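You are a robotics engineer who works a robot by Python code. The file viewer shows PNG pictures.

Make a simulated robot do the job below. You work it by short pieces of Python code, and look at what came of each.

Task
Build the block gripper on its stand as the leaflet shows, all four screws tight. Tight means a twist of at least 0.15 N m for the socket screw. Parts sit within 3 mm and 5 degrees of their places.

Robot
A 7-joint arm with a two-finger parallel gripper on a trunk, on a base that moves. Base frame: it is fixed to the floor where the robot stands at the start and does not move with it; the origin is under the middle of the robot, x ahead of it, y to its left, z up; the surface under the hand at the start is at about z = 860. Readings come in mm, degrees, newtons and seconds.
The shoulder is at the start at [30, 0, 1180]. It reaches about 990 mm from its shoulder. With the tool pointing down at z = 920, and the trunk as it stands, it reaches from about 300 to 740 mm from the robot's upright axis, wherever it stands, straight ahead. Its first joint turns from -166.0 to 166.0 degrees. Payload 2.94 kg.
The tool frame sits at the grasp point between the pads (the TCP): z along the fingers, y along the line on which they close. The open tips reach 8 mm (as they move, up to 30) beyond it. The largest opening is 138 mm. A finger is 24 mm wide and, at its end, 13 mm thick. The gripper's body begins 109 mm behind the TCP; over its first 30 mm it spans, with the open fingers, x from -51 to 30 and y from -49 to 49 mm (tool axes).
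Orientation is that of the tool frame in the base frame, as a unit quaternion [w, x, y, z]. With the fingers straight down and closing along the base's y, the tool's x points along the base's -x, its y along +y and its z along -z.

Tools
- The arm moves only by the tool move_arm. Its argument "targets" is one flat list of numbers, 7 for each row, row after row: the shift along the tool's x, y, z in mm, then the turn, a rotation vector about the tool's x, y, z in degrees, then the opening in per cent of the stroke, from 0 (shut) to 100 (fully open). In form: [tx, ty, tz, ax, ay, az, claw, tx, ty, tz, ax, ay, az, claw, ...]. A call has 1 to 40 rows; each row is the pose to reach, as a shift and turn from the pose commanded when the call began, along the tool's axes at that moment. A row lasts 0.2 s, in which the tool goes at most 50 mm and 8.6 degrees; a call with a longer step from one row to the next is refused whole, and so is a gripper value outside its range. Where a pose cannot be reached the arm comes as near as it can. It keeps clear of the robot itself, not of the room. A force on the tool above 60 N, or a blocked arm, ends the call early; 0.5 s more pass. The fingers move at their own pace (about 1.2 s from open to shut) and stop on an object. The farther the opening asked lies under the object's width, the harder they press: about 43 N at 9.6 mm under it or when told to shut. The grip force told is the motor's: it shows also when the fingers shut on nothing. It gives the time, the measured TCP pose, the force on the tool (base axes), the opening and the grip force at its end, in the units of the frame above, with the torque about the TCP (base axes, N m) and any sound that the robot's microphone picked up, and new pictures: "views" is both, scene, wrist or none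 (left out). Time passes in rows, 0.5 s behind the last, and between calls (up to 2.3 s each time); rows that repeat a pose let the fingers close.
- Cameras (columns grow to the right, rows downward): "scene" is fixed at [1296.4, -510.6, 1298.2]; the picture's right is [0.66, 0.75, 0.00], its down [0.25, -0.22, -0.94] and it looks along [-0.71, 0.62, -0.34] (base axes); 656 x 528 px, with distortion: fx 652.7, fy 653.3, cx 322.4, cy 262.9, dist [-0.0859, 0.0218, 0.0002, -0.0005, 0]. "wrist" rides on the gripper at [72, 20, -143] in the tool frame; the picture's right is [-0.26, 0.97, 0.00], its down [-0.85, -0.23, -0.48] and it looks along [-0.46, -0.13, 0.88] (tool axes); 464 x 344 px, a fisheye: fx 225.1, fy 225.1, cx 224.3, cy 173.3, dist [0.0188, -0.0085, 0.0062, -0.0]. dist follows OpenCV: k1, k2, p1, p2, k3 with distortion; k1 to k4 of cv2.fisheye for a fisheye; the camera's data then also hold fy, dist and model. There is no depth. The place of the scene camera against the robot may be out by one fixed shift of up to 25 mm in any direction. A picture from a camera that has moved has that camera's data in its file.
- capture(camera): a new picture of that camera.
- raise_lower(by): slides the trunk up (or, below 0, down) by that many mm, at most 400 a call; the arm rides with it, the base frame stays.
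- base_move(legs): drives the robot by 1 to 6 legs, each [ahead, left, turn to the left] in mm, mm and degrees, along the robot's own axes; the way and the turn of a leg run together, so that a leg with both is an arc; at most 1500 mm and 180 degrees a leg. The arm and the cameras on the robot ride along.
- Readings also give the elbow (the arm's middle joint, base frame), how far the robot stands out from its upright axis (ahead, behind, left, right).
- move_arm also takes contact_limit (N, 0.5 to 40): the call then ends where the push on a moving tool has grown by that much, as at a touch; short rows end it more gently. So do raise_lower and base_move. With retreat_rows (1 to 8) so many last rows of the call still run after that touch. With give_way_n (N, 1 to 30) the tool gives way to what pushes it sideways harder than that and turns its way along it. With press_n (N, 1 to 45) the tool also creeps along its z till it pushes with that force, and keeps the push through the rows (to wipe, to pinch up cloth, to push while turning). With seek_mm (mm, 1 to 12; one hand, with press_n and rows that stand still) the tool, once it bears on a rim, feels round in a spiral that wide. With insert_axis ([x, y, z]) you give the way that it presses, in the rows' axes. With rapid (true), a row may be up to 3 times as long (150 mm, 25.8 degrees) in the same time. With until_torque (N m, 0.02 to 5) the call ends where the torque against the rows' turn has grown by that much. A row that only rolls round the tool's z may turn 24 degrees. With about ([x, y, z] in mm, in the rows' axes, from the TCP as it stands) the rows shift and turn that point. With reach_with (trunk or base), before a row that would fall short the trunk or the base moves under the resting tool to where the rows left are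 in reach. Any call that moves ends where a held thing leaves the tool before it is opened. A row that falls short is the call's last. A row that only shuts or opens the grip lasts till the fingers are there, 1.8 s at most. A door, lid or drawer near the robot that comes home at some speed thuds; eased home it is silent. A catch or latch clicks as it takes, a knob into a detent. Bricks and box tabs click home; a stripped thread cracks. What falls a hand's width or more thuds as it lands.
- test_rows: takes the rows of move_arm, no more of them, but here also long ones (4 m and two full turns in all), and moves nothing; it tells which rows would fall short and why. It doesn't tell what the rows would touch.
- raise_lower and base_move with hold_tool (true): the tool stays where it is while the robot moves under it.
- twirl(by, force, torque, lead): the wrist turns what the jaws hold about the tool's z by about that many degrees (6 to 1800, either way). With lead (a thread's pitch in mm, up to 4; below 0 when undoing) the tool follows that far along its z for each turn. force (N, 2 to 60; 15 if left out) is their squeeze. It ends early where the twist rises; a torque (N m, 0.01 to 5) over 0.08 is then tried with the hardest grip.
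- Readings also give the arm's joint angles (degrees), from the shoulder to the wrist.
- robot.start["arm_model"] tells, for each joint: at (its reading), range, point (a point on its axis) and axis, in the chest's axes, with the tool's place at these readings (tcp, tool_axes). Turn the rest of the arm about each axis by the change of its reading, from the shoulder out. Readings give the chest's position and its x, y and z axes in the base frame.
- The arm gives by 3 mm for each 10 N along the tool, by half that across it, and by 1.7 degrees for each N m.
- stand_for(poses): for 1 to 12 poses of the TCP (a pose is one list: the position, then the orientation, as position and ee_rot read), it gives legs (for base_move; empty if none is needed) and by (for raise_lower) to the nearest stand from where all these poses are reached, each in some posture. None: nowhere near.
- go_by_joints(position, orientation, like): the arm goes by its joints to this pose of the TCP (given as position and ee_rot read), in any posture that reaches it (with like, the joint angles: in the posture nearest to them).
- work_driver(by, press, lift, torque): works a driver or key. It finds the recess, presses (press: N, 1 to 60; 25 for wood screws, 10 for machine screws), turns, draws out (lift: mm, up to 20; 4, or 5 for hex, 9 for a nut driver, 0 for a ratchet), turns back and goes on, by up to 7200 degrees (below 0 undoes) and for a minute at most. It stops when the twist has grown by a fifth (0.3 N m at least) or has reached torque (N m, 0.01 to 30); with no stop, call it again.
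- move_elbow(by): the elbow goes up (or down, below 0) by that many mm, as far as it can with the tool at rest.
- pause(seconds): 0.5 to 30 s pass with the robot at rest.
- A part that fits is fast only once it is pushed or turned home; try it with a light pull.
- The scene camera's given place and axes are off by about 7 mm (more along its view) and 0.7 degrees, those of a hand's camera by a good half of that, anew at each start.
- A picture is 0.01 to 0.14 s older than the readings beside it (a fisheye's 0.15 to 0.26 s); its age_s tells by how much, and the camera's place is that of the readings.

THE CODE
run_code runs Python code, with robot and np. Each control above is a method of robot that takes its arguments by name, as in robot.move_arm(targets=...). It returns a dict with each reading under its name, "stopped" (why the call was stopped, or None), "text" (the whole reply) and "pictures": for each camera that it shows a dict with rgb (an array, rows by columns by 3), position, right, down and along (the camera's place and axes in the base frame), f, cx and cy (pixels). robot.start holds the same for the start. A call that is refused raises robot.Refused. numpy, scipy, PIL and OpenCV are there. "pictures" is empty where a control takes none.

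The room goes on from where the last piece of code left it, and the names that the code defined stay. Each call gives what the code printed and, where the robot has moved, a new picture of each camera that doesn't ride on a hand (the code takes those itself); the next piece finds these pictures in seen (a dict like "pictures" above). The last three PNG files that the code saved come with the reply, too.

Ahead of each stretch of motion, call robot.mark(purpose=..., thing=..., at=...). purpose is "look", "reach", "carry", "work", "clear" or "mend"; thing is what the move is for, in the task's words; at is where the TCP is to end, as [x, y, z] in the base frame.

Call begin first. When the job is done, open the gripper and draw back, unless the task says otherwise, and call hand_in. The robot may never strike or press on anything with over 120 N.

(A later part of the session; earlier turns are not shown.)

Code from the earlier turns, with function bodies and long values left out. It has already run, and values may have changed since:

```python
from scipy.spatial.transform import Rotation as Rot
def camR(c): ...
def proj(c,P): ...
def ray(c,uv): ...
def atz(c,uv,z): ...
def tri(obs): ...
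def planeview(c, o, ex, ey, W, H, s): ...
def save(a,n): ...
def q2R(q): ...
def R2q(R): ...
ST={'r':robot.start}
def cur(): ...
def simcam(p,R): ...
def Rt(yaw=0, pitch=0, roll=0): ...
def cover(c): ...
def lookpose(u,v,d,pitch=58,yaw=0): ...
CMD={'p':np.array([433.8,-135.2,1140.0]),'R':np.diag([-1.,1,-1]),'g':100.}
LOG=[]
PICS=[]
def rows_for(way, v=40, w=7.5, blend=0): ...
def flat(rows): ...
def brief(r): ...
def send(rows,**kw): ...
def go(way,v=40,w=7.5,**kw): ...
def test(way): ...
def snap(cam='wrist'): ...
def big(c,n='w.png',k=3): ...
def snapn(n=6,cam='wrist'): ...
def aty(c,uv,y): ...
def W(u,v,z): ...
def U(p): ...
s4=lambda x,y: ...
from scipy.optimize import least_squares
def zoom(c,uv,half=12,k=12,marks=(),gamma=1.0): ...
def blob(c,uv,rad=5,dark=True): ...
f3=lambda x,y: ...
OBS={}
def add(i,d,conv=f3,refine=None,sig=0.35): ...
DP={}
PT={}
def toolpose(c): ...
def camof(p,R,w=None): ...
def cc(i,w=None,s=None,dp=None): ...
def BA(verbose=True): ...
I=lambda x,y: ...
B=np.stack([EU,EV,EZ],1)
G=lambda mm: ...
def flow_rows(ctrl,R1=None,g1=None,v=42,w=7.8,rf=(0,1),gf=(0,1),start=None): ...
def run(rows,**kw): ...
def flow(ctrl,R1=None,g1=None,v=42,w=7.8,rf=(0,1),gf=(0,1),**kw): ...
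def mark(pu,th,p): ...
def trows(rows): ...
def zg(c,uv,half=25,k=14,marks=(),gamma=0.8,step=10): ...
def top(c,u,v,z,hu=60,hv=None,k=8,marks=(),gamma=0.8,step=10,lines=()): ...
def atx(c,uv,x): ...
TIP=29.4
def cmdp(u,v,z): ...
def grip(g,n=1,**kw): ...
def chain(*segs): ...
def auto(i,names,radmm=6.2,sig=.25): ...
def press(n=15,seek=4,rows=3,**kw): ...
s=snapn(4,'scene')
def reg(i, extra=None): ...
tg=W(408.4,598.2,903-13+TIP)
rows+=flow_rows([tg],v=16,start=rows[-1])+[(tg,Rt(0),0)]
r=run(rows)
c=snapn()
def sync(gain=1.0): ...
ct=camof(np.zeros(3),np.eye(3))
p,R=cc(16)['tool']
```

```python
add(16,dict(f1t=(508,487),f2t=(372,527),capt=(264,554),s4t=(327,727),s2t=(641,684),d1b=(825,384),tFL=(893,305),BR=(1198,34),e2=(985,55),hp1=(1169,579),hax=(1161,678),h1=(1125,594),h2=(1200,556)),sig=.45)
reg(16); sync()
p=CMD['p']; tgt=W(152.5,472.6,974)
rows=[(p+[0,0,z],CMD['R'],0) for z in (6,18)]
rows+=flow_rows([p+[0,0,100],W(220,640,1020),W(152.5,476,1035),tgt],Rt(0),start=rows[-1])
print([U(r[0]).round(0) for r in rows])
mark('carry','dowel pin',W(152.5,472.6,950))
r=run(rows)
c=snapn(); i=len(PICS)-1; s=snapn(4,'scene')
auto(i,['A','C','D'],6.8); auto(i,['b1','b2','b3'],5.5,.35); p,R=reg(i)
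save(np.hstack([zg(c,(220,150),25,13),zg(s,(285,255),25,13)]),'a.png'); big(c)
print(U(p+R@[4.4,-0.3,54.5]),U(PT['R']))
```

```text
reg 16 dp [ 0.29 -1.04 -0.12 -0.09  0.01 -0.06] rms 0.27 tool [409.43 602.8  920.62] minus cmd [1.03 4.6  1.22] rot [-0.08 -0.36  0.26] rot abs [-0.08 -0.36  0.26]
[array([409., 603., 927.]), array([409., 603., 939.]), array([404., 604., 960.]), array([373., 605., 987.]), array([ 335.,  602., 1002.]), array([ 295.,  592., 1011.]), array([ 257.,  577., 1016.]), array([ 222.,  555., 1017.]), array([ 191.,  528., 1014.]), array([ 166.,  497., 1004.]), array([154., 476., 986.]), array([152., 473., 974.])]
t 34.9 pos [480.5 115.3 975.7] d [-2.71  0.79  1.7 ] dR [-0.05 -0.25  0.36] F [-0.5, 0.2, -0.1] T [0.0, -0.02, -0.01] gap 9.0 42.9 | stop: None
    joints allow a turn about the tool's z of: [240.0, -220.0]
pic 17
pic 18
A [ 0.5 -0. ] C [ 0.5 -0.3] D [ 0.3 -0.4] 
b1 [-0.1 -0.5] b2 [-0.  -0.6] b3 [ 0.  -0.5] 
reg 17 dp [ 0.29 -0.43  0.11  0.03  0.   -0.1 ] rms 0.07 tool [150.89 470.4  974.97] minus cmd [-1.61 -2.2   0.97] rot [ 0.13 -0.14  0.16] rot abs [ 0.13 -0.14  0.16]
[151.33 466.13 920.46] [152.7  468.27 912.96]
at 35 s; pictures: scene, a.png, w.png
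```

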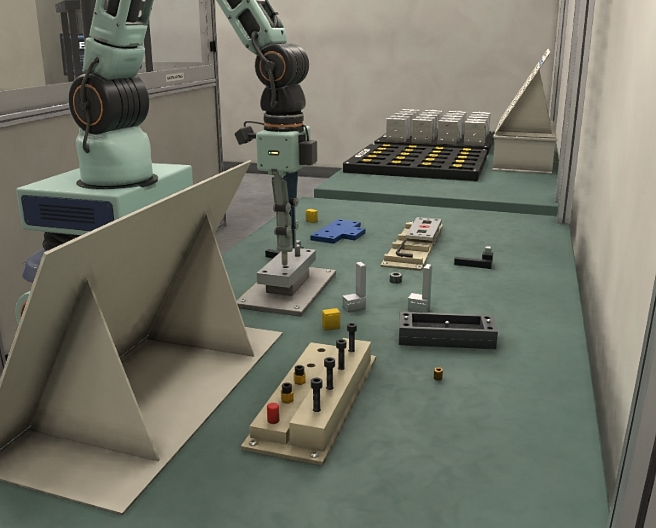

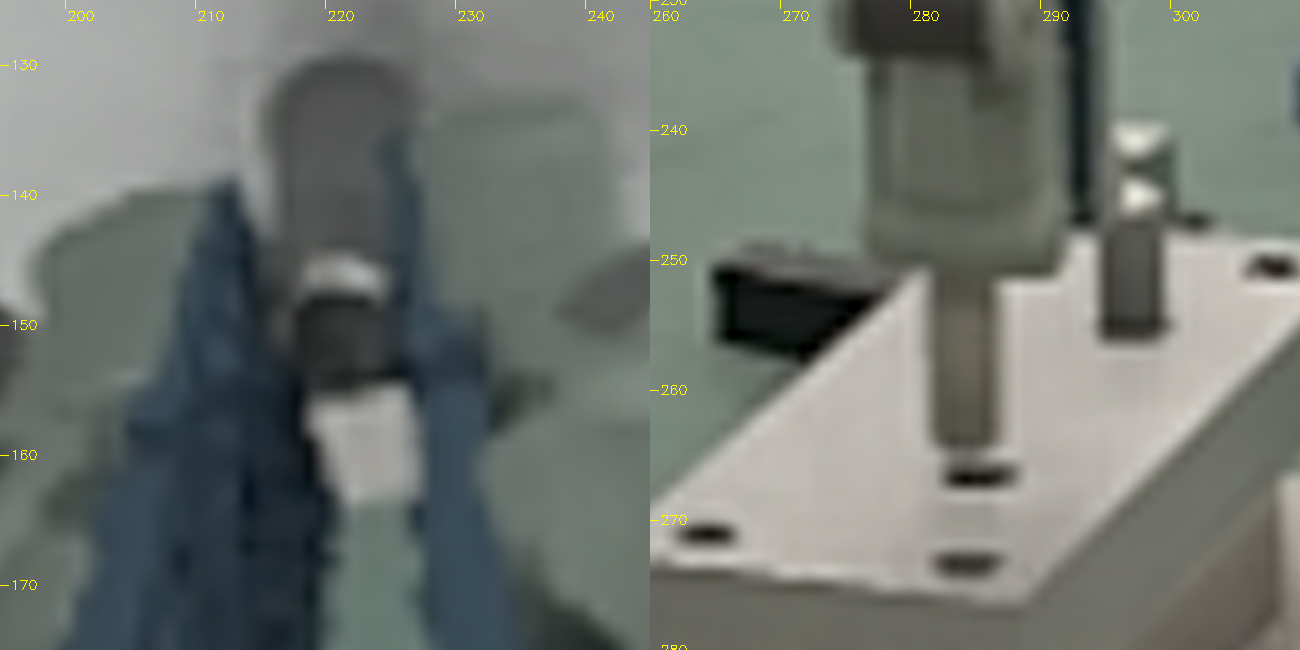

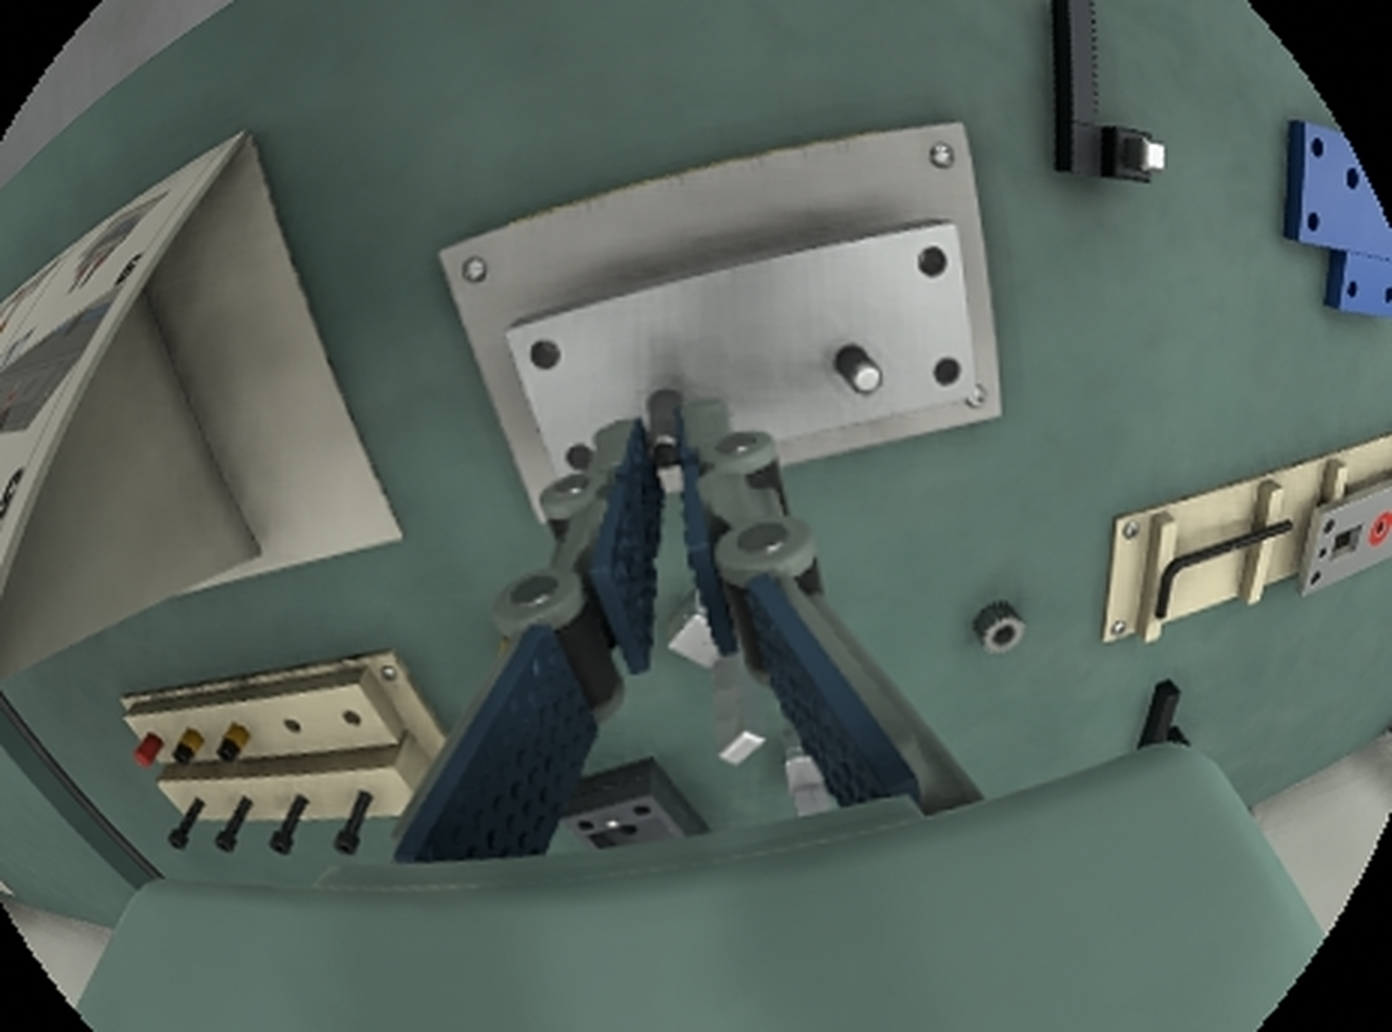

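```python
def lower(dz,lim=8,step=4,first=None,**kw):
    # straight down by dz with a contact limit; first: a sideways correction made in the first rows
    p=CMD['p'].copy(); rows=[]
    if first is not None:
        p=p+first; rows.append((p.copy(),CMD['R'],CMD['g']))
    n=int(np.ceil(abs(dz)/step))
    rows+=[(p-[0,0,dz*k/n],CMD['R'],CMD['g']) for k in range(1,n+1)]
    r=send(rows,contact_limit=lim,**kw); print('   uvz',U(r['position'])); return r
mark('work','dowel pin',W(152.7,472.6,949))
r=lower(28,8,first=W(1.1,1.9,-1))
```

```text
t 37.0 pos [484.3 114.7 952.9] d [0. 0. 0.] dR [0. 0. 0.] F [1.2, 0.8, 0.3] T [0.03, -0.02, -0.01] gap 9.0 42.8 | stop: stopped in row 8: the force on the tool changed by as much as was asked; the commanded pose now lies on the row's line, as far along as the tool got
    joints allow a turn about the tool's z of: [240.0, -220.0] / stopped in row 8: the force on the tool changed by as much as was asked; the commanded pose now lies on the row's line, as far along as the tool got
   uvz [152.9  473.63 952.9 ]
at 37 s; pictures: scene
```

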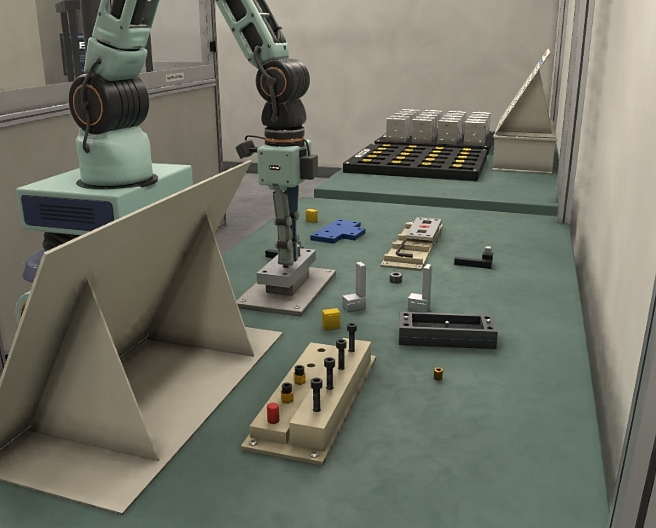

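```python
CMD['R']=Rt(0); CMD['p']=np.r_[W(152.5+1.1,472.6+1.9,0)[:2],952.3]
def send(rows,**kw):
    start=(CMD['p'].copy(),CMD['R'].copy(),CMD['g'])
    r=robot.move_arm(targets=flat(rows),**kw); ST['r']=r
    st=r['stopped'] or ''
    if "row's line" in st:
        import re
        k=int(re.search(r'row (\d+)',st).group(1))-1
        a=rows[k-1] if k>0 else start; b=rows[k]; d=b[0]-a[0]; pm=cur()[0]
        t=(pm-a[0])@d/max(d@d,1e-9)
        CMD['p'],CMD['R'],CMD['g']=a[0]+t*d,b[1],b[2]
    elif st or 'give_way_n' in kw:
        CMD['p'],CMD['R']=cur(); CMD['g']=rows[-1][2]
    elif 'press_n' in kw:
        CMD['p'],CMD['R'],CMD['g']=rows[-1]; z=CMD['R'][:,2]
        CMD['p']=CMD['p']+z*((cur()[0]-CMD['p'])@z)
    else: CMD['p'],CMD['R'],CMD['g']=rows[-1]
    LOG.append((dict(CMD),{k:v for k,v in r.items() if k!='pictures'})); brief(r); return r
def brief(r):
    p,R=np.array(r['position']),q2R(r['ee_rot'])
    print('t',r['clock'],'uvz',U(p),'d',U(p-CMD['p']),'dR',U(np.degrees(Rot.from_matrix(R@CMD['R'].T).as_rotvec())),'F',U(r['force']),'T',U(r['torque']),'gap',r['finger_gap'],r['grip_force'])
    extra=[l for l in r['text'].split('\n') if not any(l.startswith(k) for k in ['clock','position','ee_rot','force:','torque:','finger_gap','grip_force','joint angles','elbow','trunk travel','robot x','stands out','chest'])]
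    if extra: print('   ',' / '.join(extra))
r=press(14,0,rows=5)
c=snapn(); i=len(PICS)-1; s=snapn(4,'scene')
save(np.hstack([zg(c,(220,150),25,13),zg(s,(285,255),25,13)]),'a.png')
```

```text
t 38.2 uvz [152.86 473.77 952.8 ] d [-0.74 -0.73  0.  ] dR [ 0.19 -0.17  0.36] F [ 0.12  0.39 14.4 ] T [-0.08 -0.01  0.  ] gap 9.0 43.4
    mean force: [0.12, 0.0, 12.04] / joints allow a turn about the tool's z of: [240.0, -220.0]
pic 19
pic 20
at 38 s; pictures: scene, a.png
```

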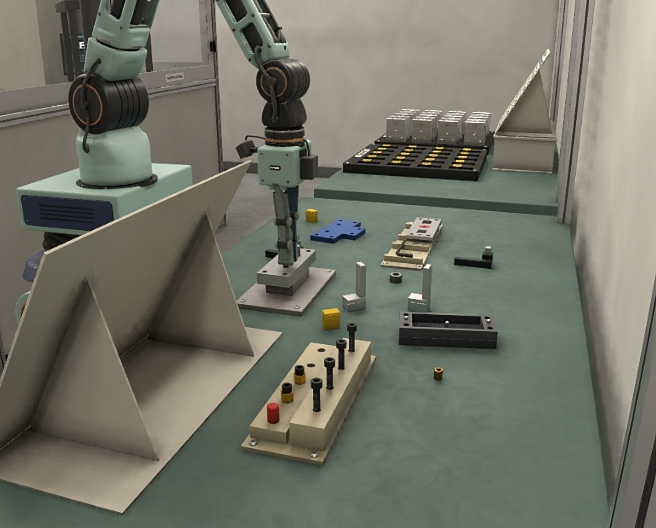

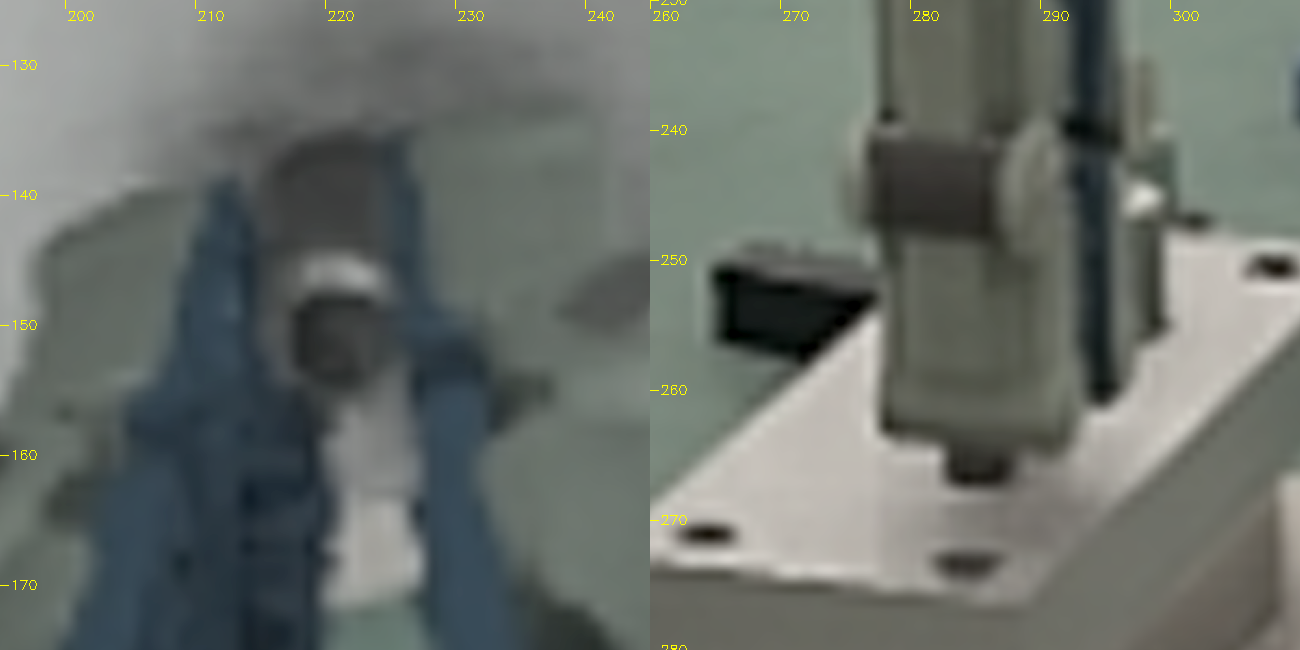

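```python
ct=camof(np.zeros(3),np.eye(3))
for g,(a,b) in {138:((1197,499),(205,716)),30.5:((828,516),(481,601)),9.9:((764,541),(535,591))}.items():
    print(g,[atx(ct,f3(*q),x) for x in (15,) for q in (a,b)])
print(atx(ct,(212.5,138.6),12),atx(ct,(224.8,135.2),12))
for i in (7,12):
    pass
save(np.hstack([top(7,-227,460,870.7,95,75,4),top(12,-227,460,870.7,95,75,4)]),'a.png')
for n in ['b1','b2','b3','b4','b5','b6','b7','b8']: print(n,U(PT[n]))
```

```text
138 [array([ 15.  ,  81.9 , -70.03]), array([ 15.  , -79.93, -70.73])]
30.5 [array([ 15.  ,  29.43, -49.82]), array([ 15.  , -27.42, -51.54])]
9.9 [array([ 15.  ,  19.02, -52.68]), array([ 15.  , -17.61, -52.11])]
[12.   -5.36 27.73] [12.    4.63 28.32]
b1 [-170.35  418.12  869.77]
b2 [-164.63  453.73  869.7 ]
b3 [-199.41  433.01  869.86]
b4 [-259.65  443.04  869.37]
b5 [-292.31  437.89  869.37]
b6 [-285.86  473.91  869.52]
b7 [-201.4   490.2   869.62]
b8 [-239.5   496.83  869.17]
at 38 s; pictures: a.png
```

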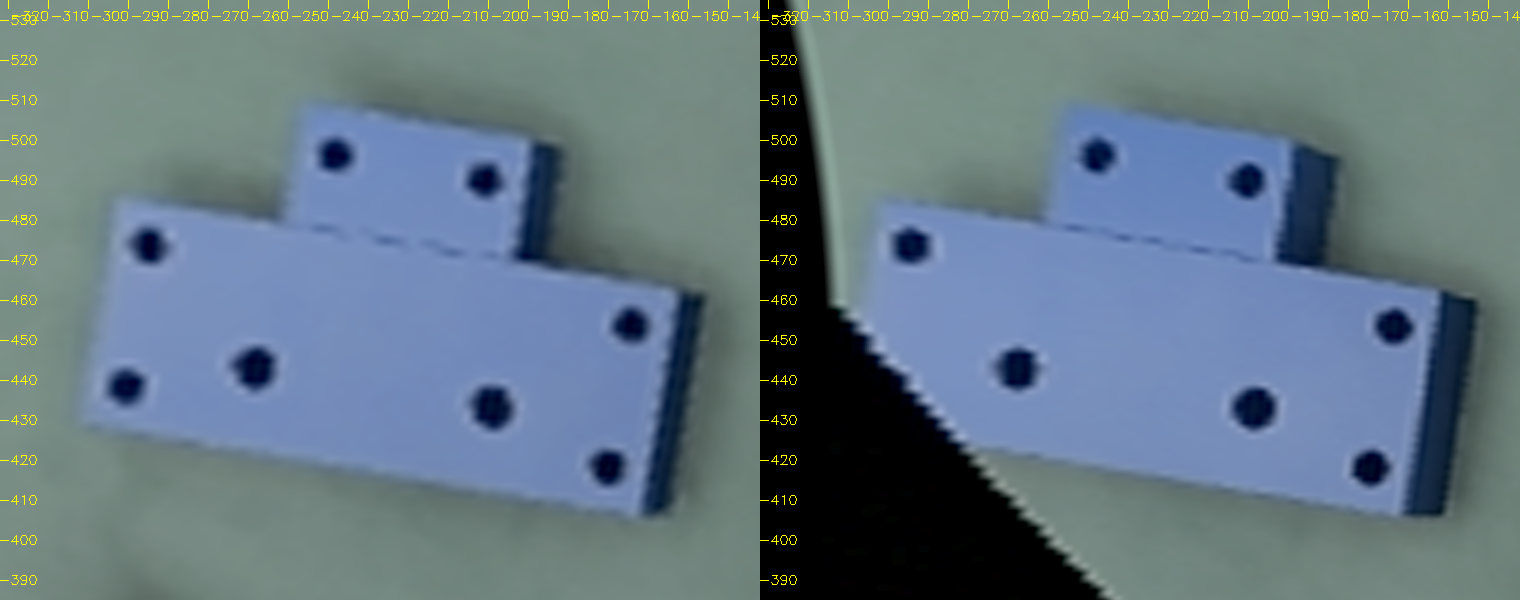

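```python
def tipz(g): return 30-(59-np.sqrt(59**2-(g/2+12.5-34.5)**2))
print([round(tipz(g),1) for g in (0,10,30,56,88,104,138)])
CMD['p']=CMD['p']-[0,0,4.2]
p=CMD['p']+[0,0,4.2]
mark('clear','dowel pin',p+[0,0,25])
r=send([(p,CMD['R'],0),(p,CMD['R'],G(24)),(p+[0,0,10],CMD['R'],G(24)),(p+[0,0,26],CMD['R'],G(24))])
s=snapn(4,'scene'); save(zg(s,(285,255),25,20),'b.png')
tg=W(-225.7,461.7,925)
mark('reach','blue plate',W(-225.7,461.7,888))
r=flow([CMD['p']+W(-60,0,45),tg+[0,0,110],tg],Rt(80.6),G(104),rf=(0.05,0.9),gf=(0.3,0.9))
c=snapn(); i=len(PICS)-1; big(c)
save(top(i,-227,460,869.7,95,75,7,marks=[U(PT['b%d'%k]) for k in range(1,9)]),'a.png')
```

```text
[np.float64(25.7), np.float64(27.5), np.float64(29.6), np.float64(29.7), np.float64(25.7), np.float64(21.8), np.float64(6.7)]
t 39.7 uvz [152.13 473.51 977.  ] d [-1.47 -0.99 -1.8 ] dR [ 0.19 -0.17  0.36] F [-0.19  0.46 -0.5 ] T [-0.01  0.03  0.02] gap 23.6 0.2
    joints allow a turn about the tool's z of: [240.0, -220.0]
pic 21
t 42.9 uvz [-224.76  457.64  923.1 ] d [ 0.94 -4.06 -1.9 ] dR [0.   0.   0.11] F [-0.12 -0.39  0.5 ] T [-0.03  0.02  0.01] gap 103.8 0.1
    joints allow a turn about the tool's z of: [260.0, -180.0]
pic 22
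at 43 s; pictures: scene, b.png, w.png, a.png
```

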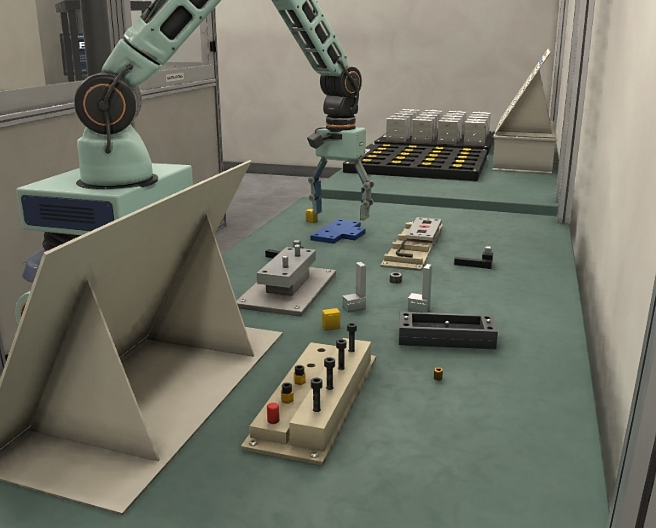

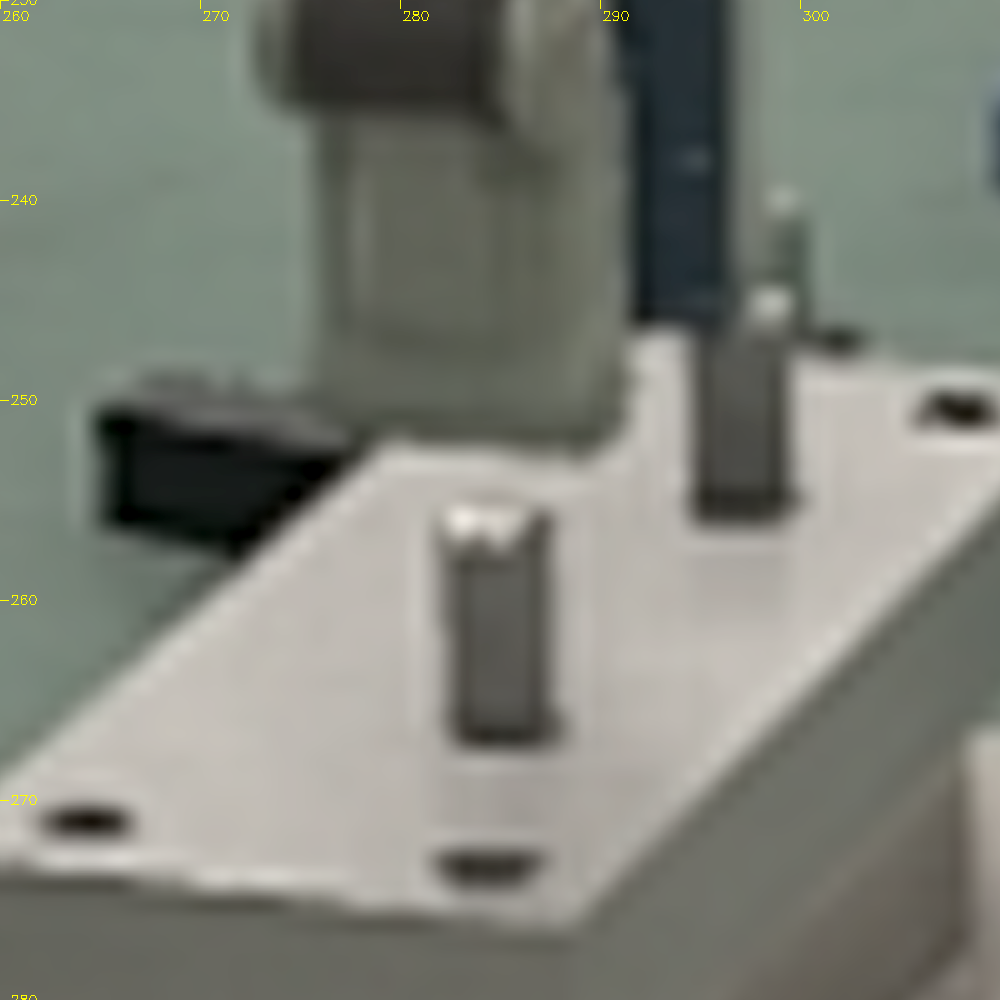

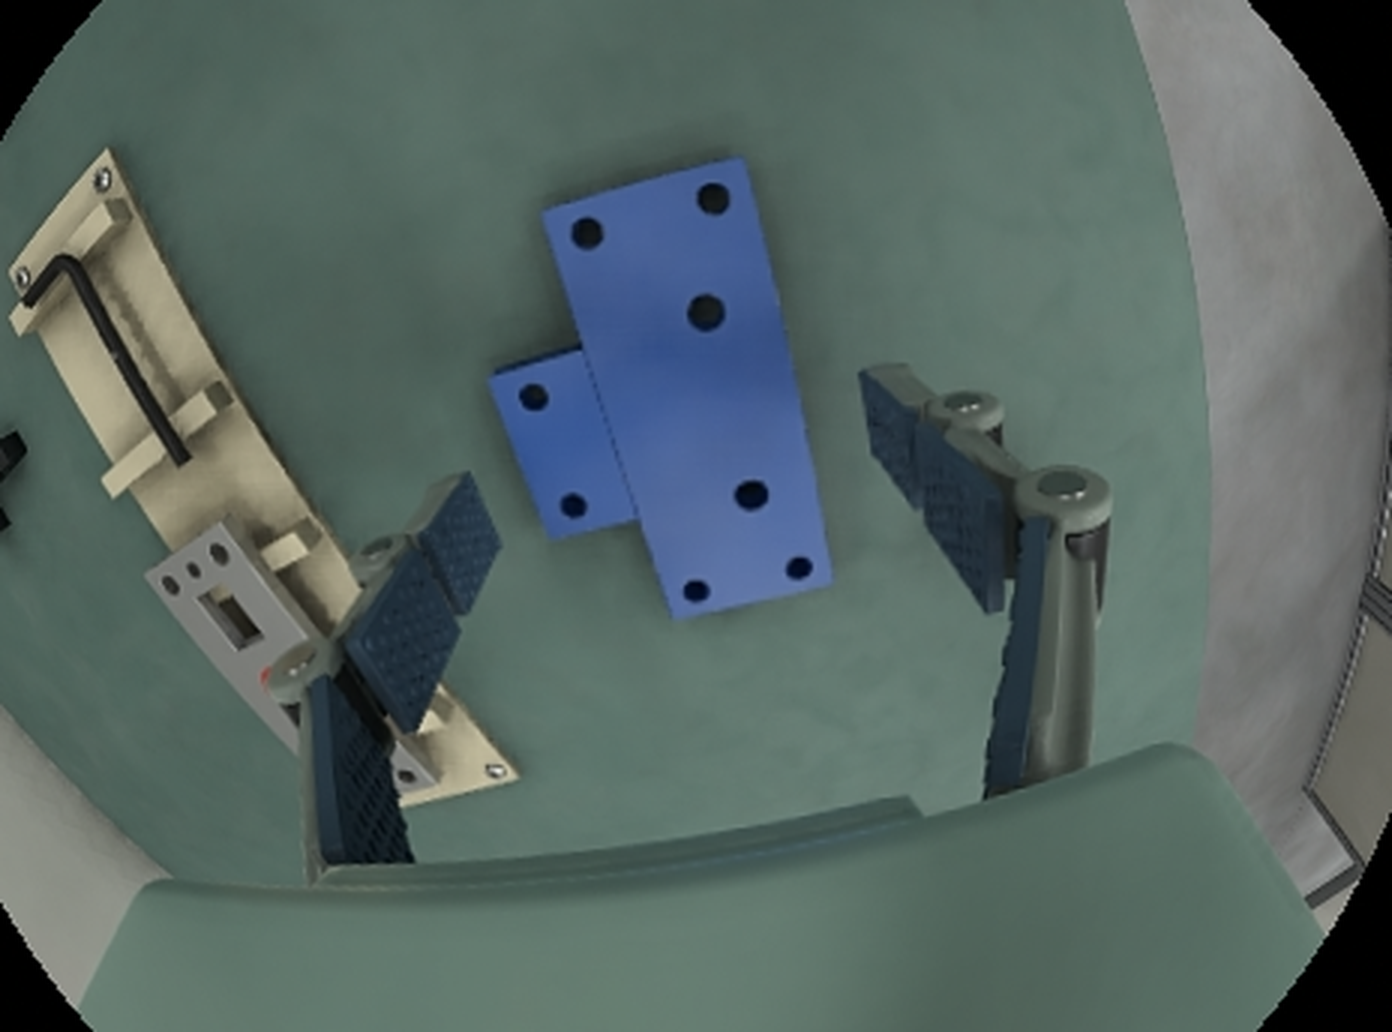

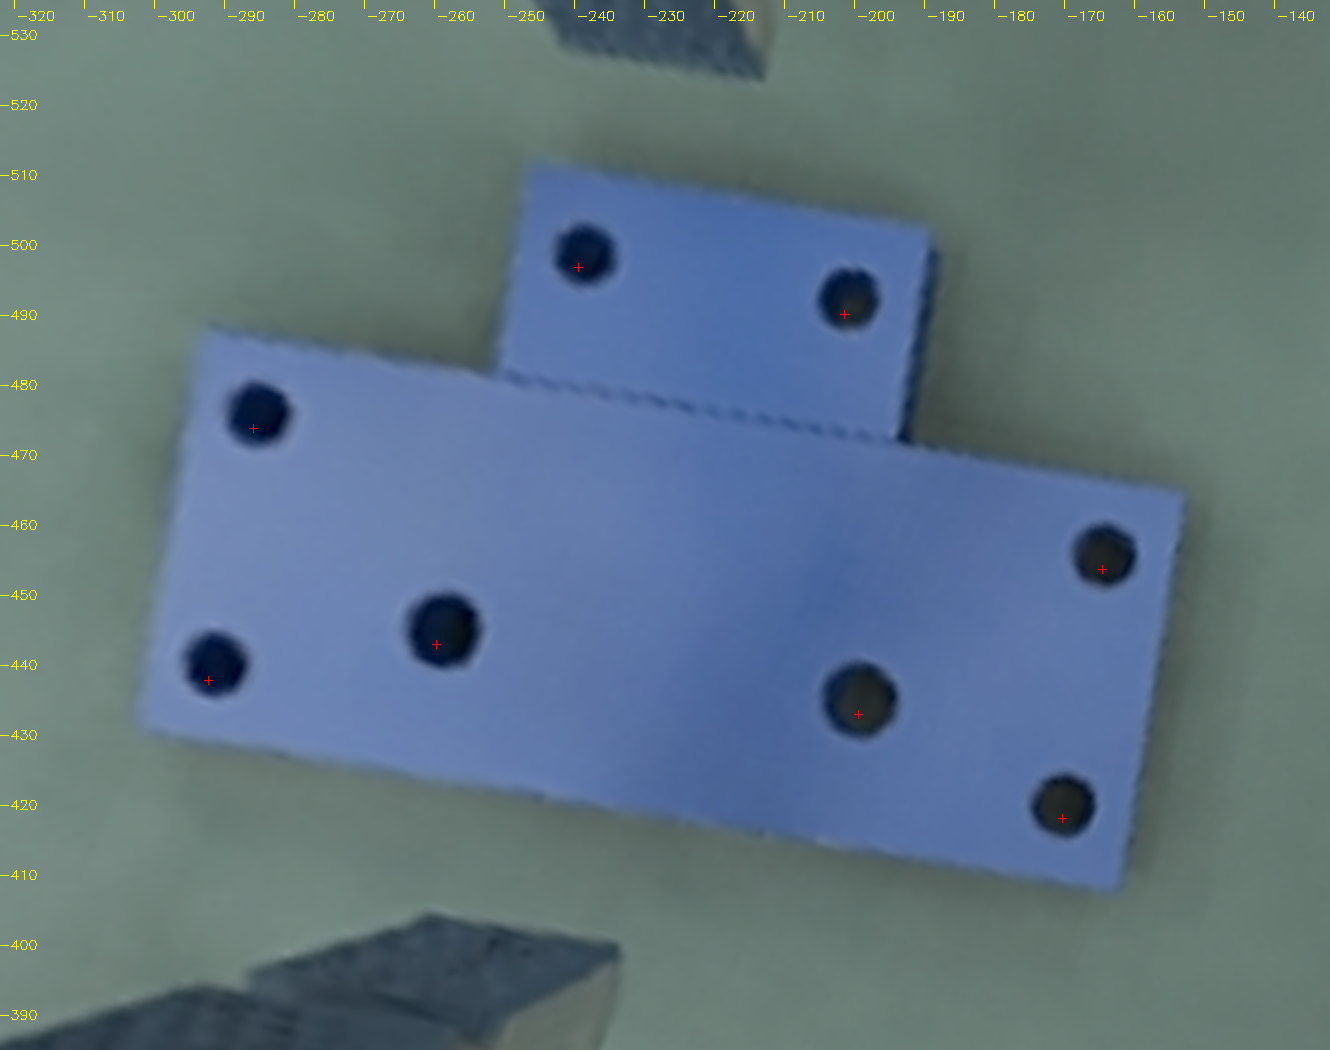

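```python
i=22
DP[22]=np.r_[W(-0.7,-2,0),0,0,0]
auto(22,['b%d'%k for k in range(1,9)],6.3,.2)
add(22,dict(kFR=(103,179),kBR=(23,277),kFL=(496,771)),sig=.5)
add(7,dict(kFL=(1288,352)),sig=.6)
add(17,dict(FR=(475,269),FL=(941,155),e1=(246,130),e2=(402,538),kFR=(1130,529),kBR=(1118,627),pin=(1000,633),tFL=(389,673),d1b=(352,718),d2b=(292,725)),sig=.5)
BA()
for n in ['b1','b2','b3','b4','b5','b6','b7','b8','R','L']: print(n,U(PT[n]))
p,R=reg(22)
ct=camof(np.zeros(3),np.eye(3))
print(atx(ct,f3(859,371),12),atx(ct,f3(470,472),12),aty(ct,f3(859,371),51.9),aty(ct,f3(470,472),-51.9))
```

```text
b1 [0.4 0.4] b2 [0.2 0.3] b3 [0.2 0.5] b4 [-0.1 -0.2] b5 [-0.3 -0.1] b6 [ 0.1 -0. ] b7 [-0.1  0.1] b8 [-0.1 -0.2] 
7 rms 0.22 [] [-0.04  0.99 -0.48  0.03  0.   -0.06]
6 rms 0.28 [] [ 0.91 -0.37 -0.15 -0.05 -0.13  0.1 ]
0 rms 0.23 [] [-0.68  0.19 -0.02  0.02  0.06  0.03]
4 rms 0.07 [] [ 0.19 -0.28 -0.61 -0.09 -0.03 -0.02]
5 rms 0.21 [] 
8 rms 0.14 [] [-0.35  0.81  0.28  0.04  0.06 -0.01]
10 rms 0.06 [] [-0.21  0.09 -0.03  0.    0.01  0.  ]
12 rms 0.17 [] [ 0.47  0.01  1.4  -0.07 -0.02  0.02]
14 rms 0.07 [] [-0.1   0.14 -0.05  0.09  0.03 -0.12]
16 rms 0.19 [] [ 0.12 -0.77 -0.1  -0.04  0.01 -0.03]
17 rms 0.21 [] [ 0.58 -0.23  0.06  0.03 -0.02 -0.06]
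22 rms 0.08 [] [-0.92 -0.35  0.09 -0.02 -0.02  0.04]
w [-5.   -0.55  4.05  0.02 -0.07  0.1 ] sd [0.38 0.32 0.42 0.07 0.1  0.07]
s [  8.1  -17.8   -1.07  -0.2   -0.09  -0.2 ]
b1 [-170.42  418.89  869.55]
b2 [-164.55  454.54  869.62]
b3 [-199.59  433.95  869.51]
b4 [-258.9   443.97  869.61]
b5 [-291.56  439.14  869.53]
b6 [-285.46  474.85  869.53]
b7 [-201.01  491.14  869.75]
b8 [-238.75  497.66  869.49]
R [152.63 468.63 913.29]
L [ 92.47 468.57 913.35]
reg 22 dp [-0.92 -0.35  0.09 -0.02 -0.02  0.04] rms 0.08 tool [-225.23  456.81  923.15] minus cmd [ 0.47 -4.89 -1.85] rot [ 0.03 -0.01  0.04] rot abs [ 0.02 -0.03 80.64]
[12.   52.34 21.5 ] [ 12.   -51.87  20.39] [12.74 51.9  19.35] [ 11.97 -51.9   20.47]
at 43 s; pictures: none, as the robot has not moved
```

```python
sync()
tg=W(-225.5,462.0,887.3)
rows=flow_rows([W(-225.5,462.0,905),tg],Rt(80.6),G(98),v=16)+[(tg,Rt(80.6),G(74))]
r=run(rows)
c=snapn(); i=len(PICS)-1; big(c)
```

```text
t 44.7 uvz [-227.22  464.39  889.1 ] d [-1.72  2.39  1.8 ] dR [ 0.    0.   -0.05] F [ 0.02 -0.36  0.1 ] T [-0.02  0.07 -0.01] gap 88.9 42.3
    joints allow a turn about the tool's z of: [260.0, -180.0]
pic 23
at 45 s; pictures: scene, w.png
```

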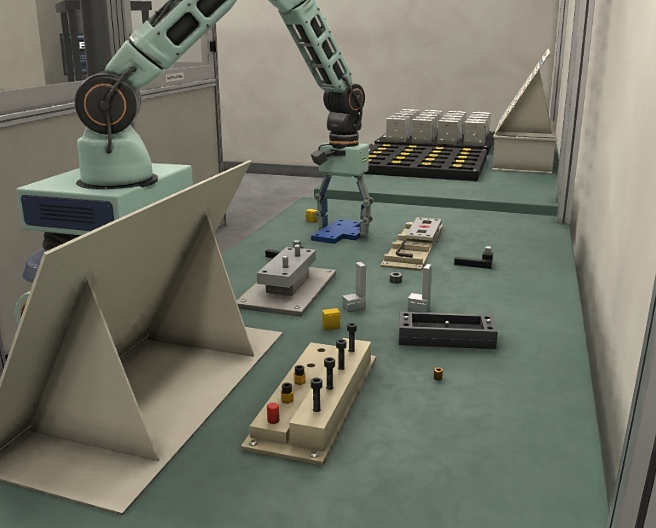

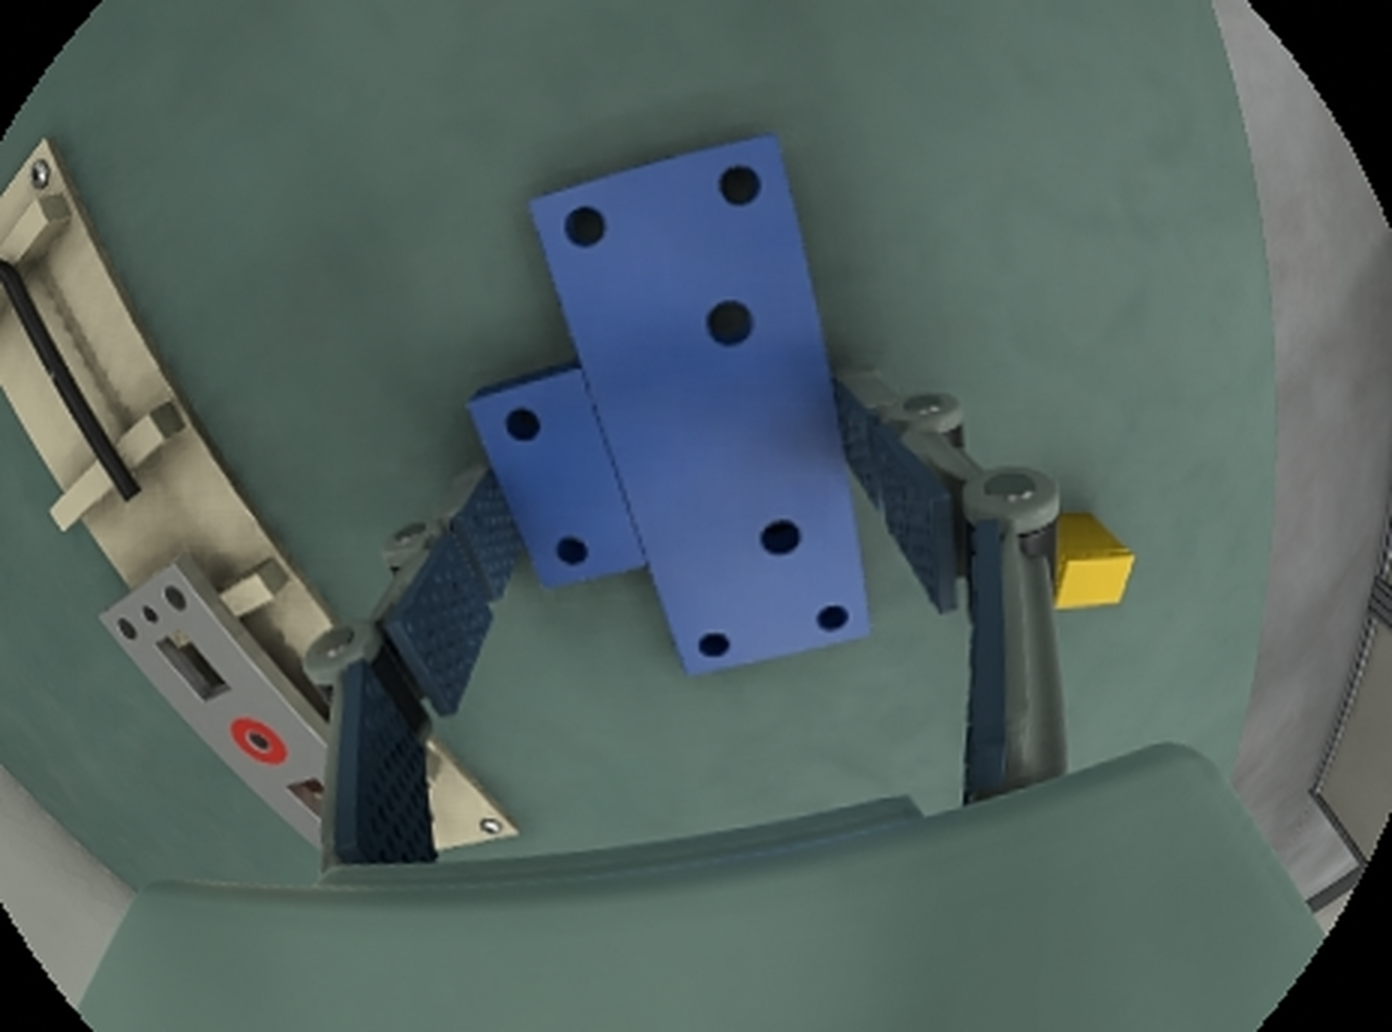

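```python
def Rz(a): return Rot.from_euler('z',a,degrees=True).as_matrix()
def fitpose(c,model,uv,p0,R0,sp=(50,50,50),sr=(20,20,20),sig=.25):
    model=np.array(model,float);uv=np.array(uv,float)
    def pose(d): return p0+R0@d[:3],R0@Rot.from_rotvec(d[3:],degrees=True).as_matrix()
    def f(d):
        p,R=pose(d); return np.r_[d/np.r_[sp,sr],((proj(c,p+model@R.T)-uv)/sig).ravel()]
    so=least_squares(f,np.zeros(6),loss='soft_l1',f_scale=2); p,R=pose(so.x)
    print('fit d',so.x,'rms',np.sqrt(((proj(c,p+model@R.T)-uv)**2).mean()).round(2)); return p,R
def blobs(pic,c,P,radmm):
    return [blob(pic,proj(c,q),radmm*c['f']/np.linalg.norm(q-c['position'])+0.8) for q in P]
PL=np.array([(61,18,0),(61,-18,0),(-61,18,0),(-61,-18,0),(30,8,0),(-30,8,0),(19.1,-47.9,0),(-19.1,-47.9,0)],float)
c=cc(23); pt,Rtl=c['tool']
p0,R0=W(-228.0,446.85,869.55),B@Rz(170.6)
uv=[f3(*q) for q in [(832,617),(713,644),(739,185),(584,226),(780,536),(729,322),(571,550),(523,424)]]
uv=[blob(PICS[23],q,8.5) for q in uv]
pp,Rp=fitpose(c,PL,uv,p0,R0,sp=(5,5,1.5),sr=(.4,.4,3))
HELD=(Rtl.T@(pp-pt),Rtl.T@Rp); print(HELD, U(pt))
SC=(PT['A']+PT['B']+PT['C']+PT['D'])/4; print(U(SC),U((PT['R']+PT['L'])/2))
def tool_for(held,p,R):
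    Rn=R@held[1].T; return p-Rn@held[0],Rn
tg,Rg=tool_for(HELD,W(122.55,460.55,948),B); print(U(tg),U(np.degrees(Rot.from_matrix(Rg@Rt(-90).T).as_rotvec())))
sync(0.6)
p=CMD['p']
rows=[(p+[0,0,6],CMD['R'],CMD['g'])]
rows+=flow_rows([p+[0,0,150],tg+W(-60,0,70),tg+[0,0,40],tg],Rg,rf=(0.06,0.85),start=rows[-1])
print([(U(r[0]).round(0)) for r in rows]); trows(rows)
```

```text
fit d [-0.5  -2.7   1.01 -0.04 -0.08 -0.07] rms 0.06
(array([ 2.13, 15.36, 18.38]), array([[-1.,  0.,  0.],
       [ 0.,  1.,  0.],
       [-0.,  0., -1.]])) [-226.63  464.94  888.94]
[122.56 460.62 913.35] [122.55 468.6  913.32]
[124.7  445.17 966.36] [ 0.05  0.1  -0.03]
[array([-226.,  464.,  894.]), array([-223.,  464.,  917.]), array([-217.,  463.,  933.]), array([-209.,  463.,  945.]), array([-200.,  462.,  957.]), array([-188.,  461.,  967.]), array([-176.,  461.,  976.]), array([-163.,  460.,  983.]), array([-149.,  459.,  990.]), array([-135.,  458.,  995.]), array([-121.,  457., 1000.]), array([-106.,  457., 1004.]), array([ -92.,  456., 1007.]), array([ -77.,  455., 1010.]), array([ -62.,  454., 1012.]), array([ -47.,  453., 1014.]), array([ -32.,  452., 1015.]), array([ -17.,  451., 1016.]), array([  -2.,  451., 1016.]), array([  13.,  450., 1016.]), array([  28.,  449., 1015.]), array([  43.,  448., 1013.]), array([  58.,  448., 1011.]), array([  73.,  447., 1008.]), array([100., 446., 999.]), array([122., 445., 978.]), array([125., 445., 966.])]
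every row is in reach
at 45 s; pictures: scene
```

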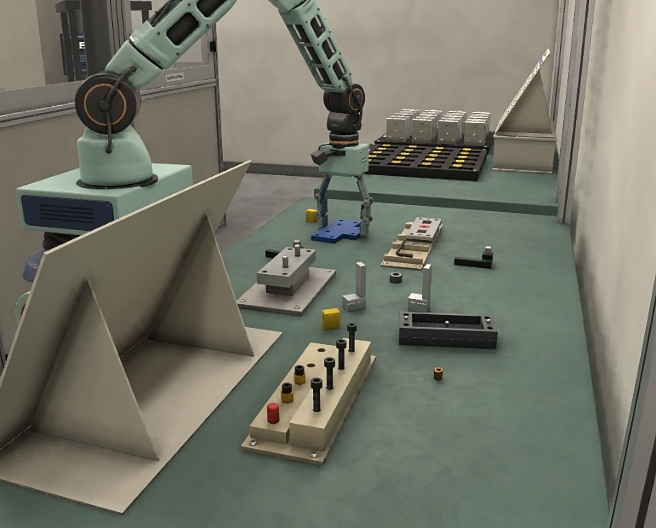

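```python
mark('carry','blue plate',tg-[0,0,25])
r=run(rows)
c=snapn(); i=len(PICS)-1; big(c); s=snapn(4,'scene'); save(zg(s,(285,258),45,12),'b.png')
```

```text
t 50.5 uvz [124.35 446.97 964.4 ] d [-0.36  1.79 -1.96] dR [ 0.22 -0.34  0.4 ] F [ 0.48  0.99 -2.6 ] T [-0.04  0.    0.04] gap 88.9 42.7
    joints allow a turn about the tool's z of: [150.0, -320.0]
pic 24
pic 25
at 51 s; pictures: scene, w.png, b.png
```

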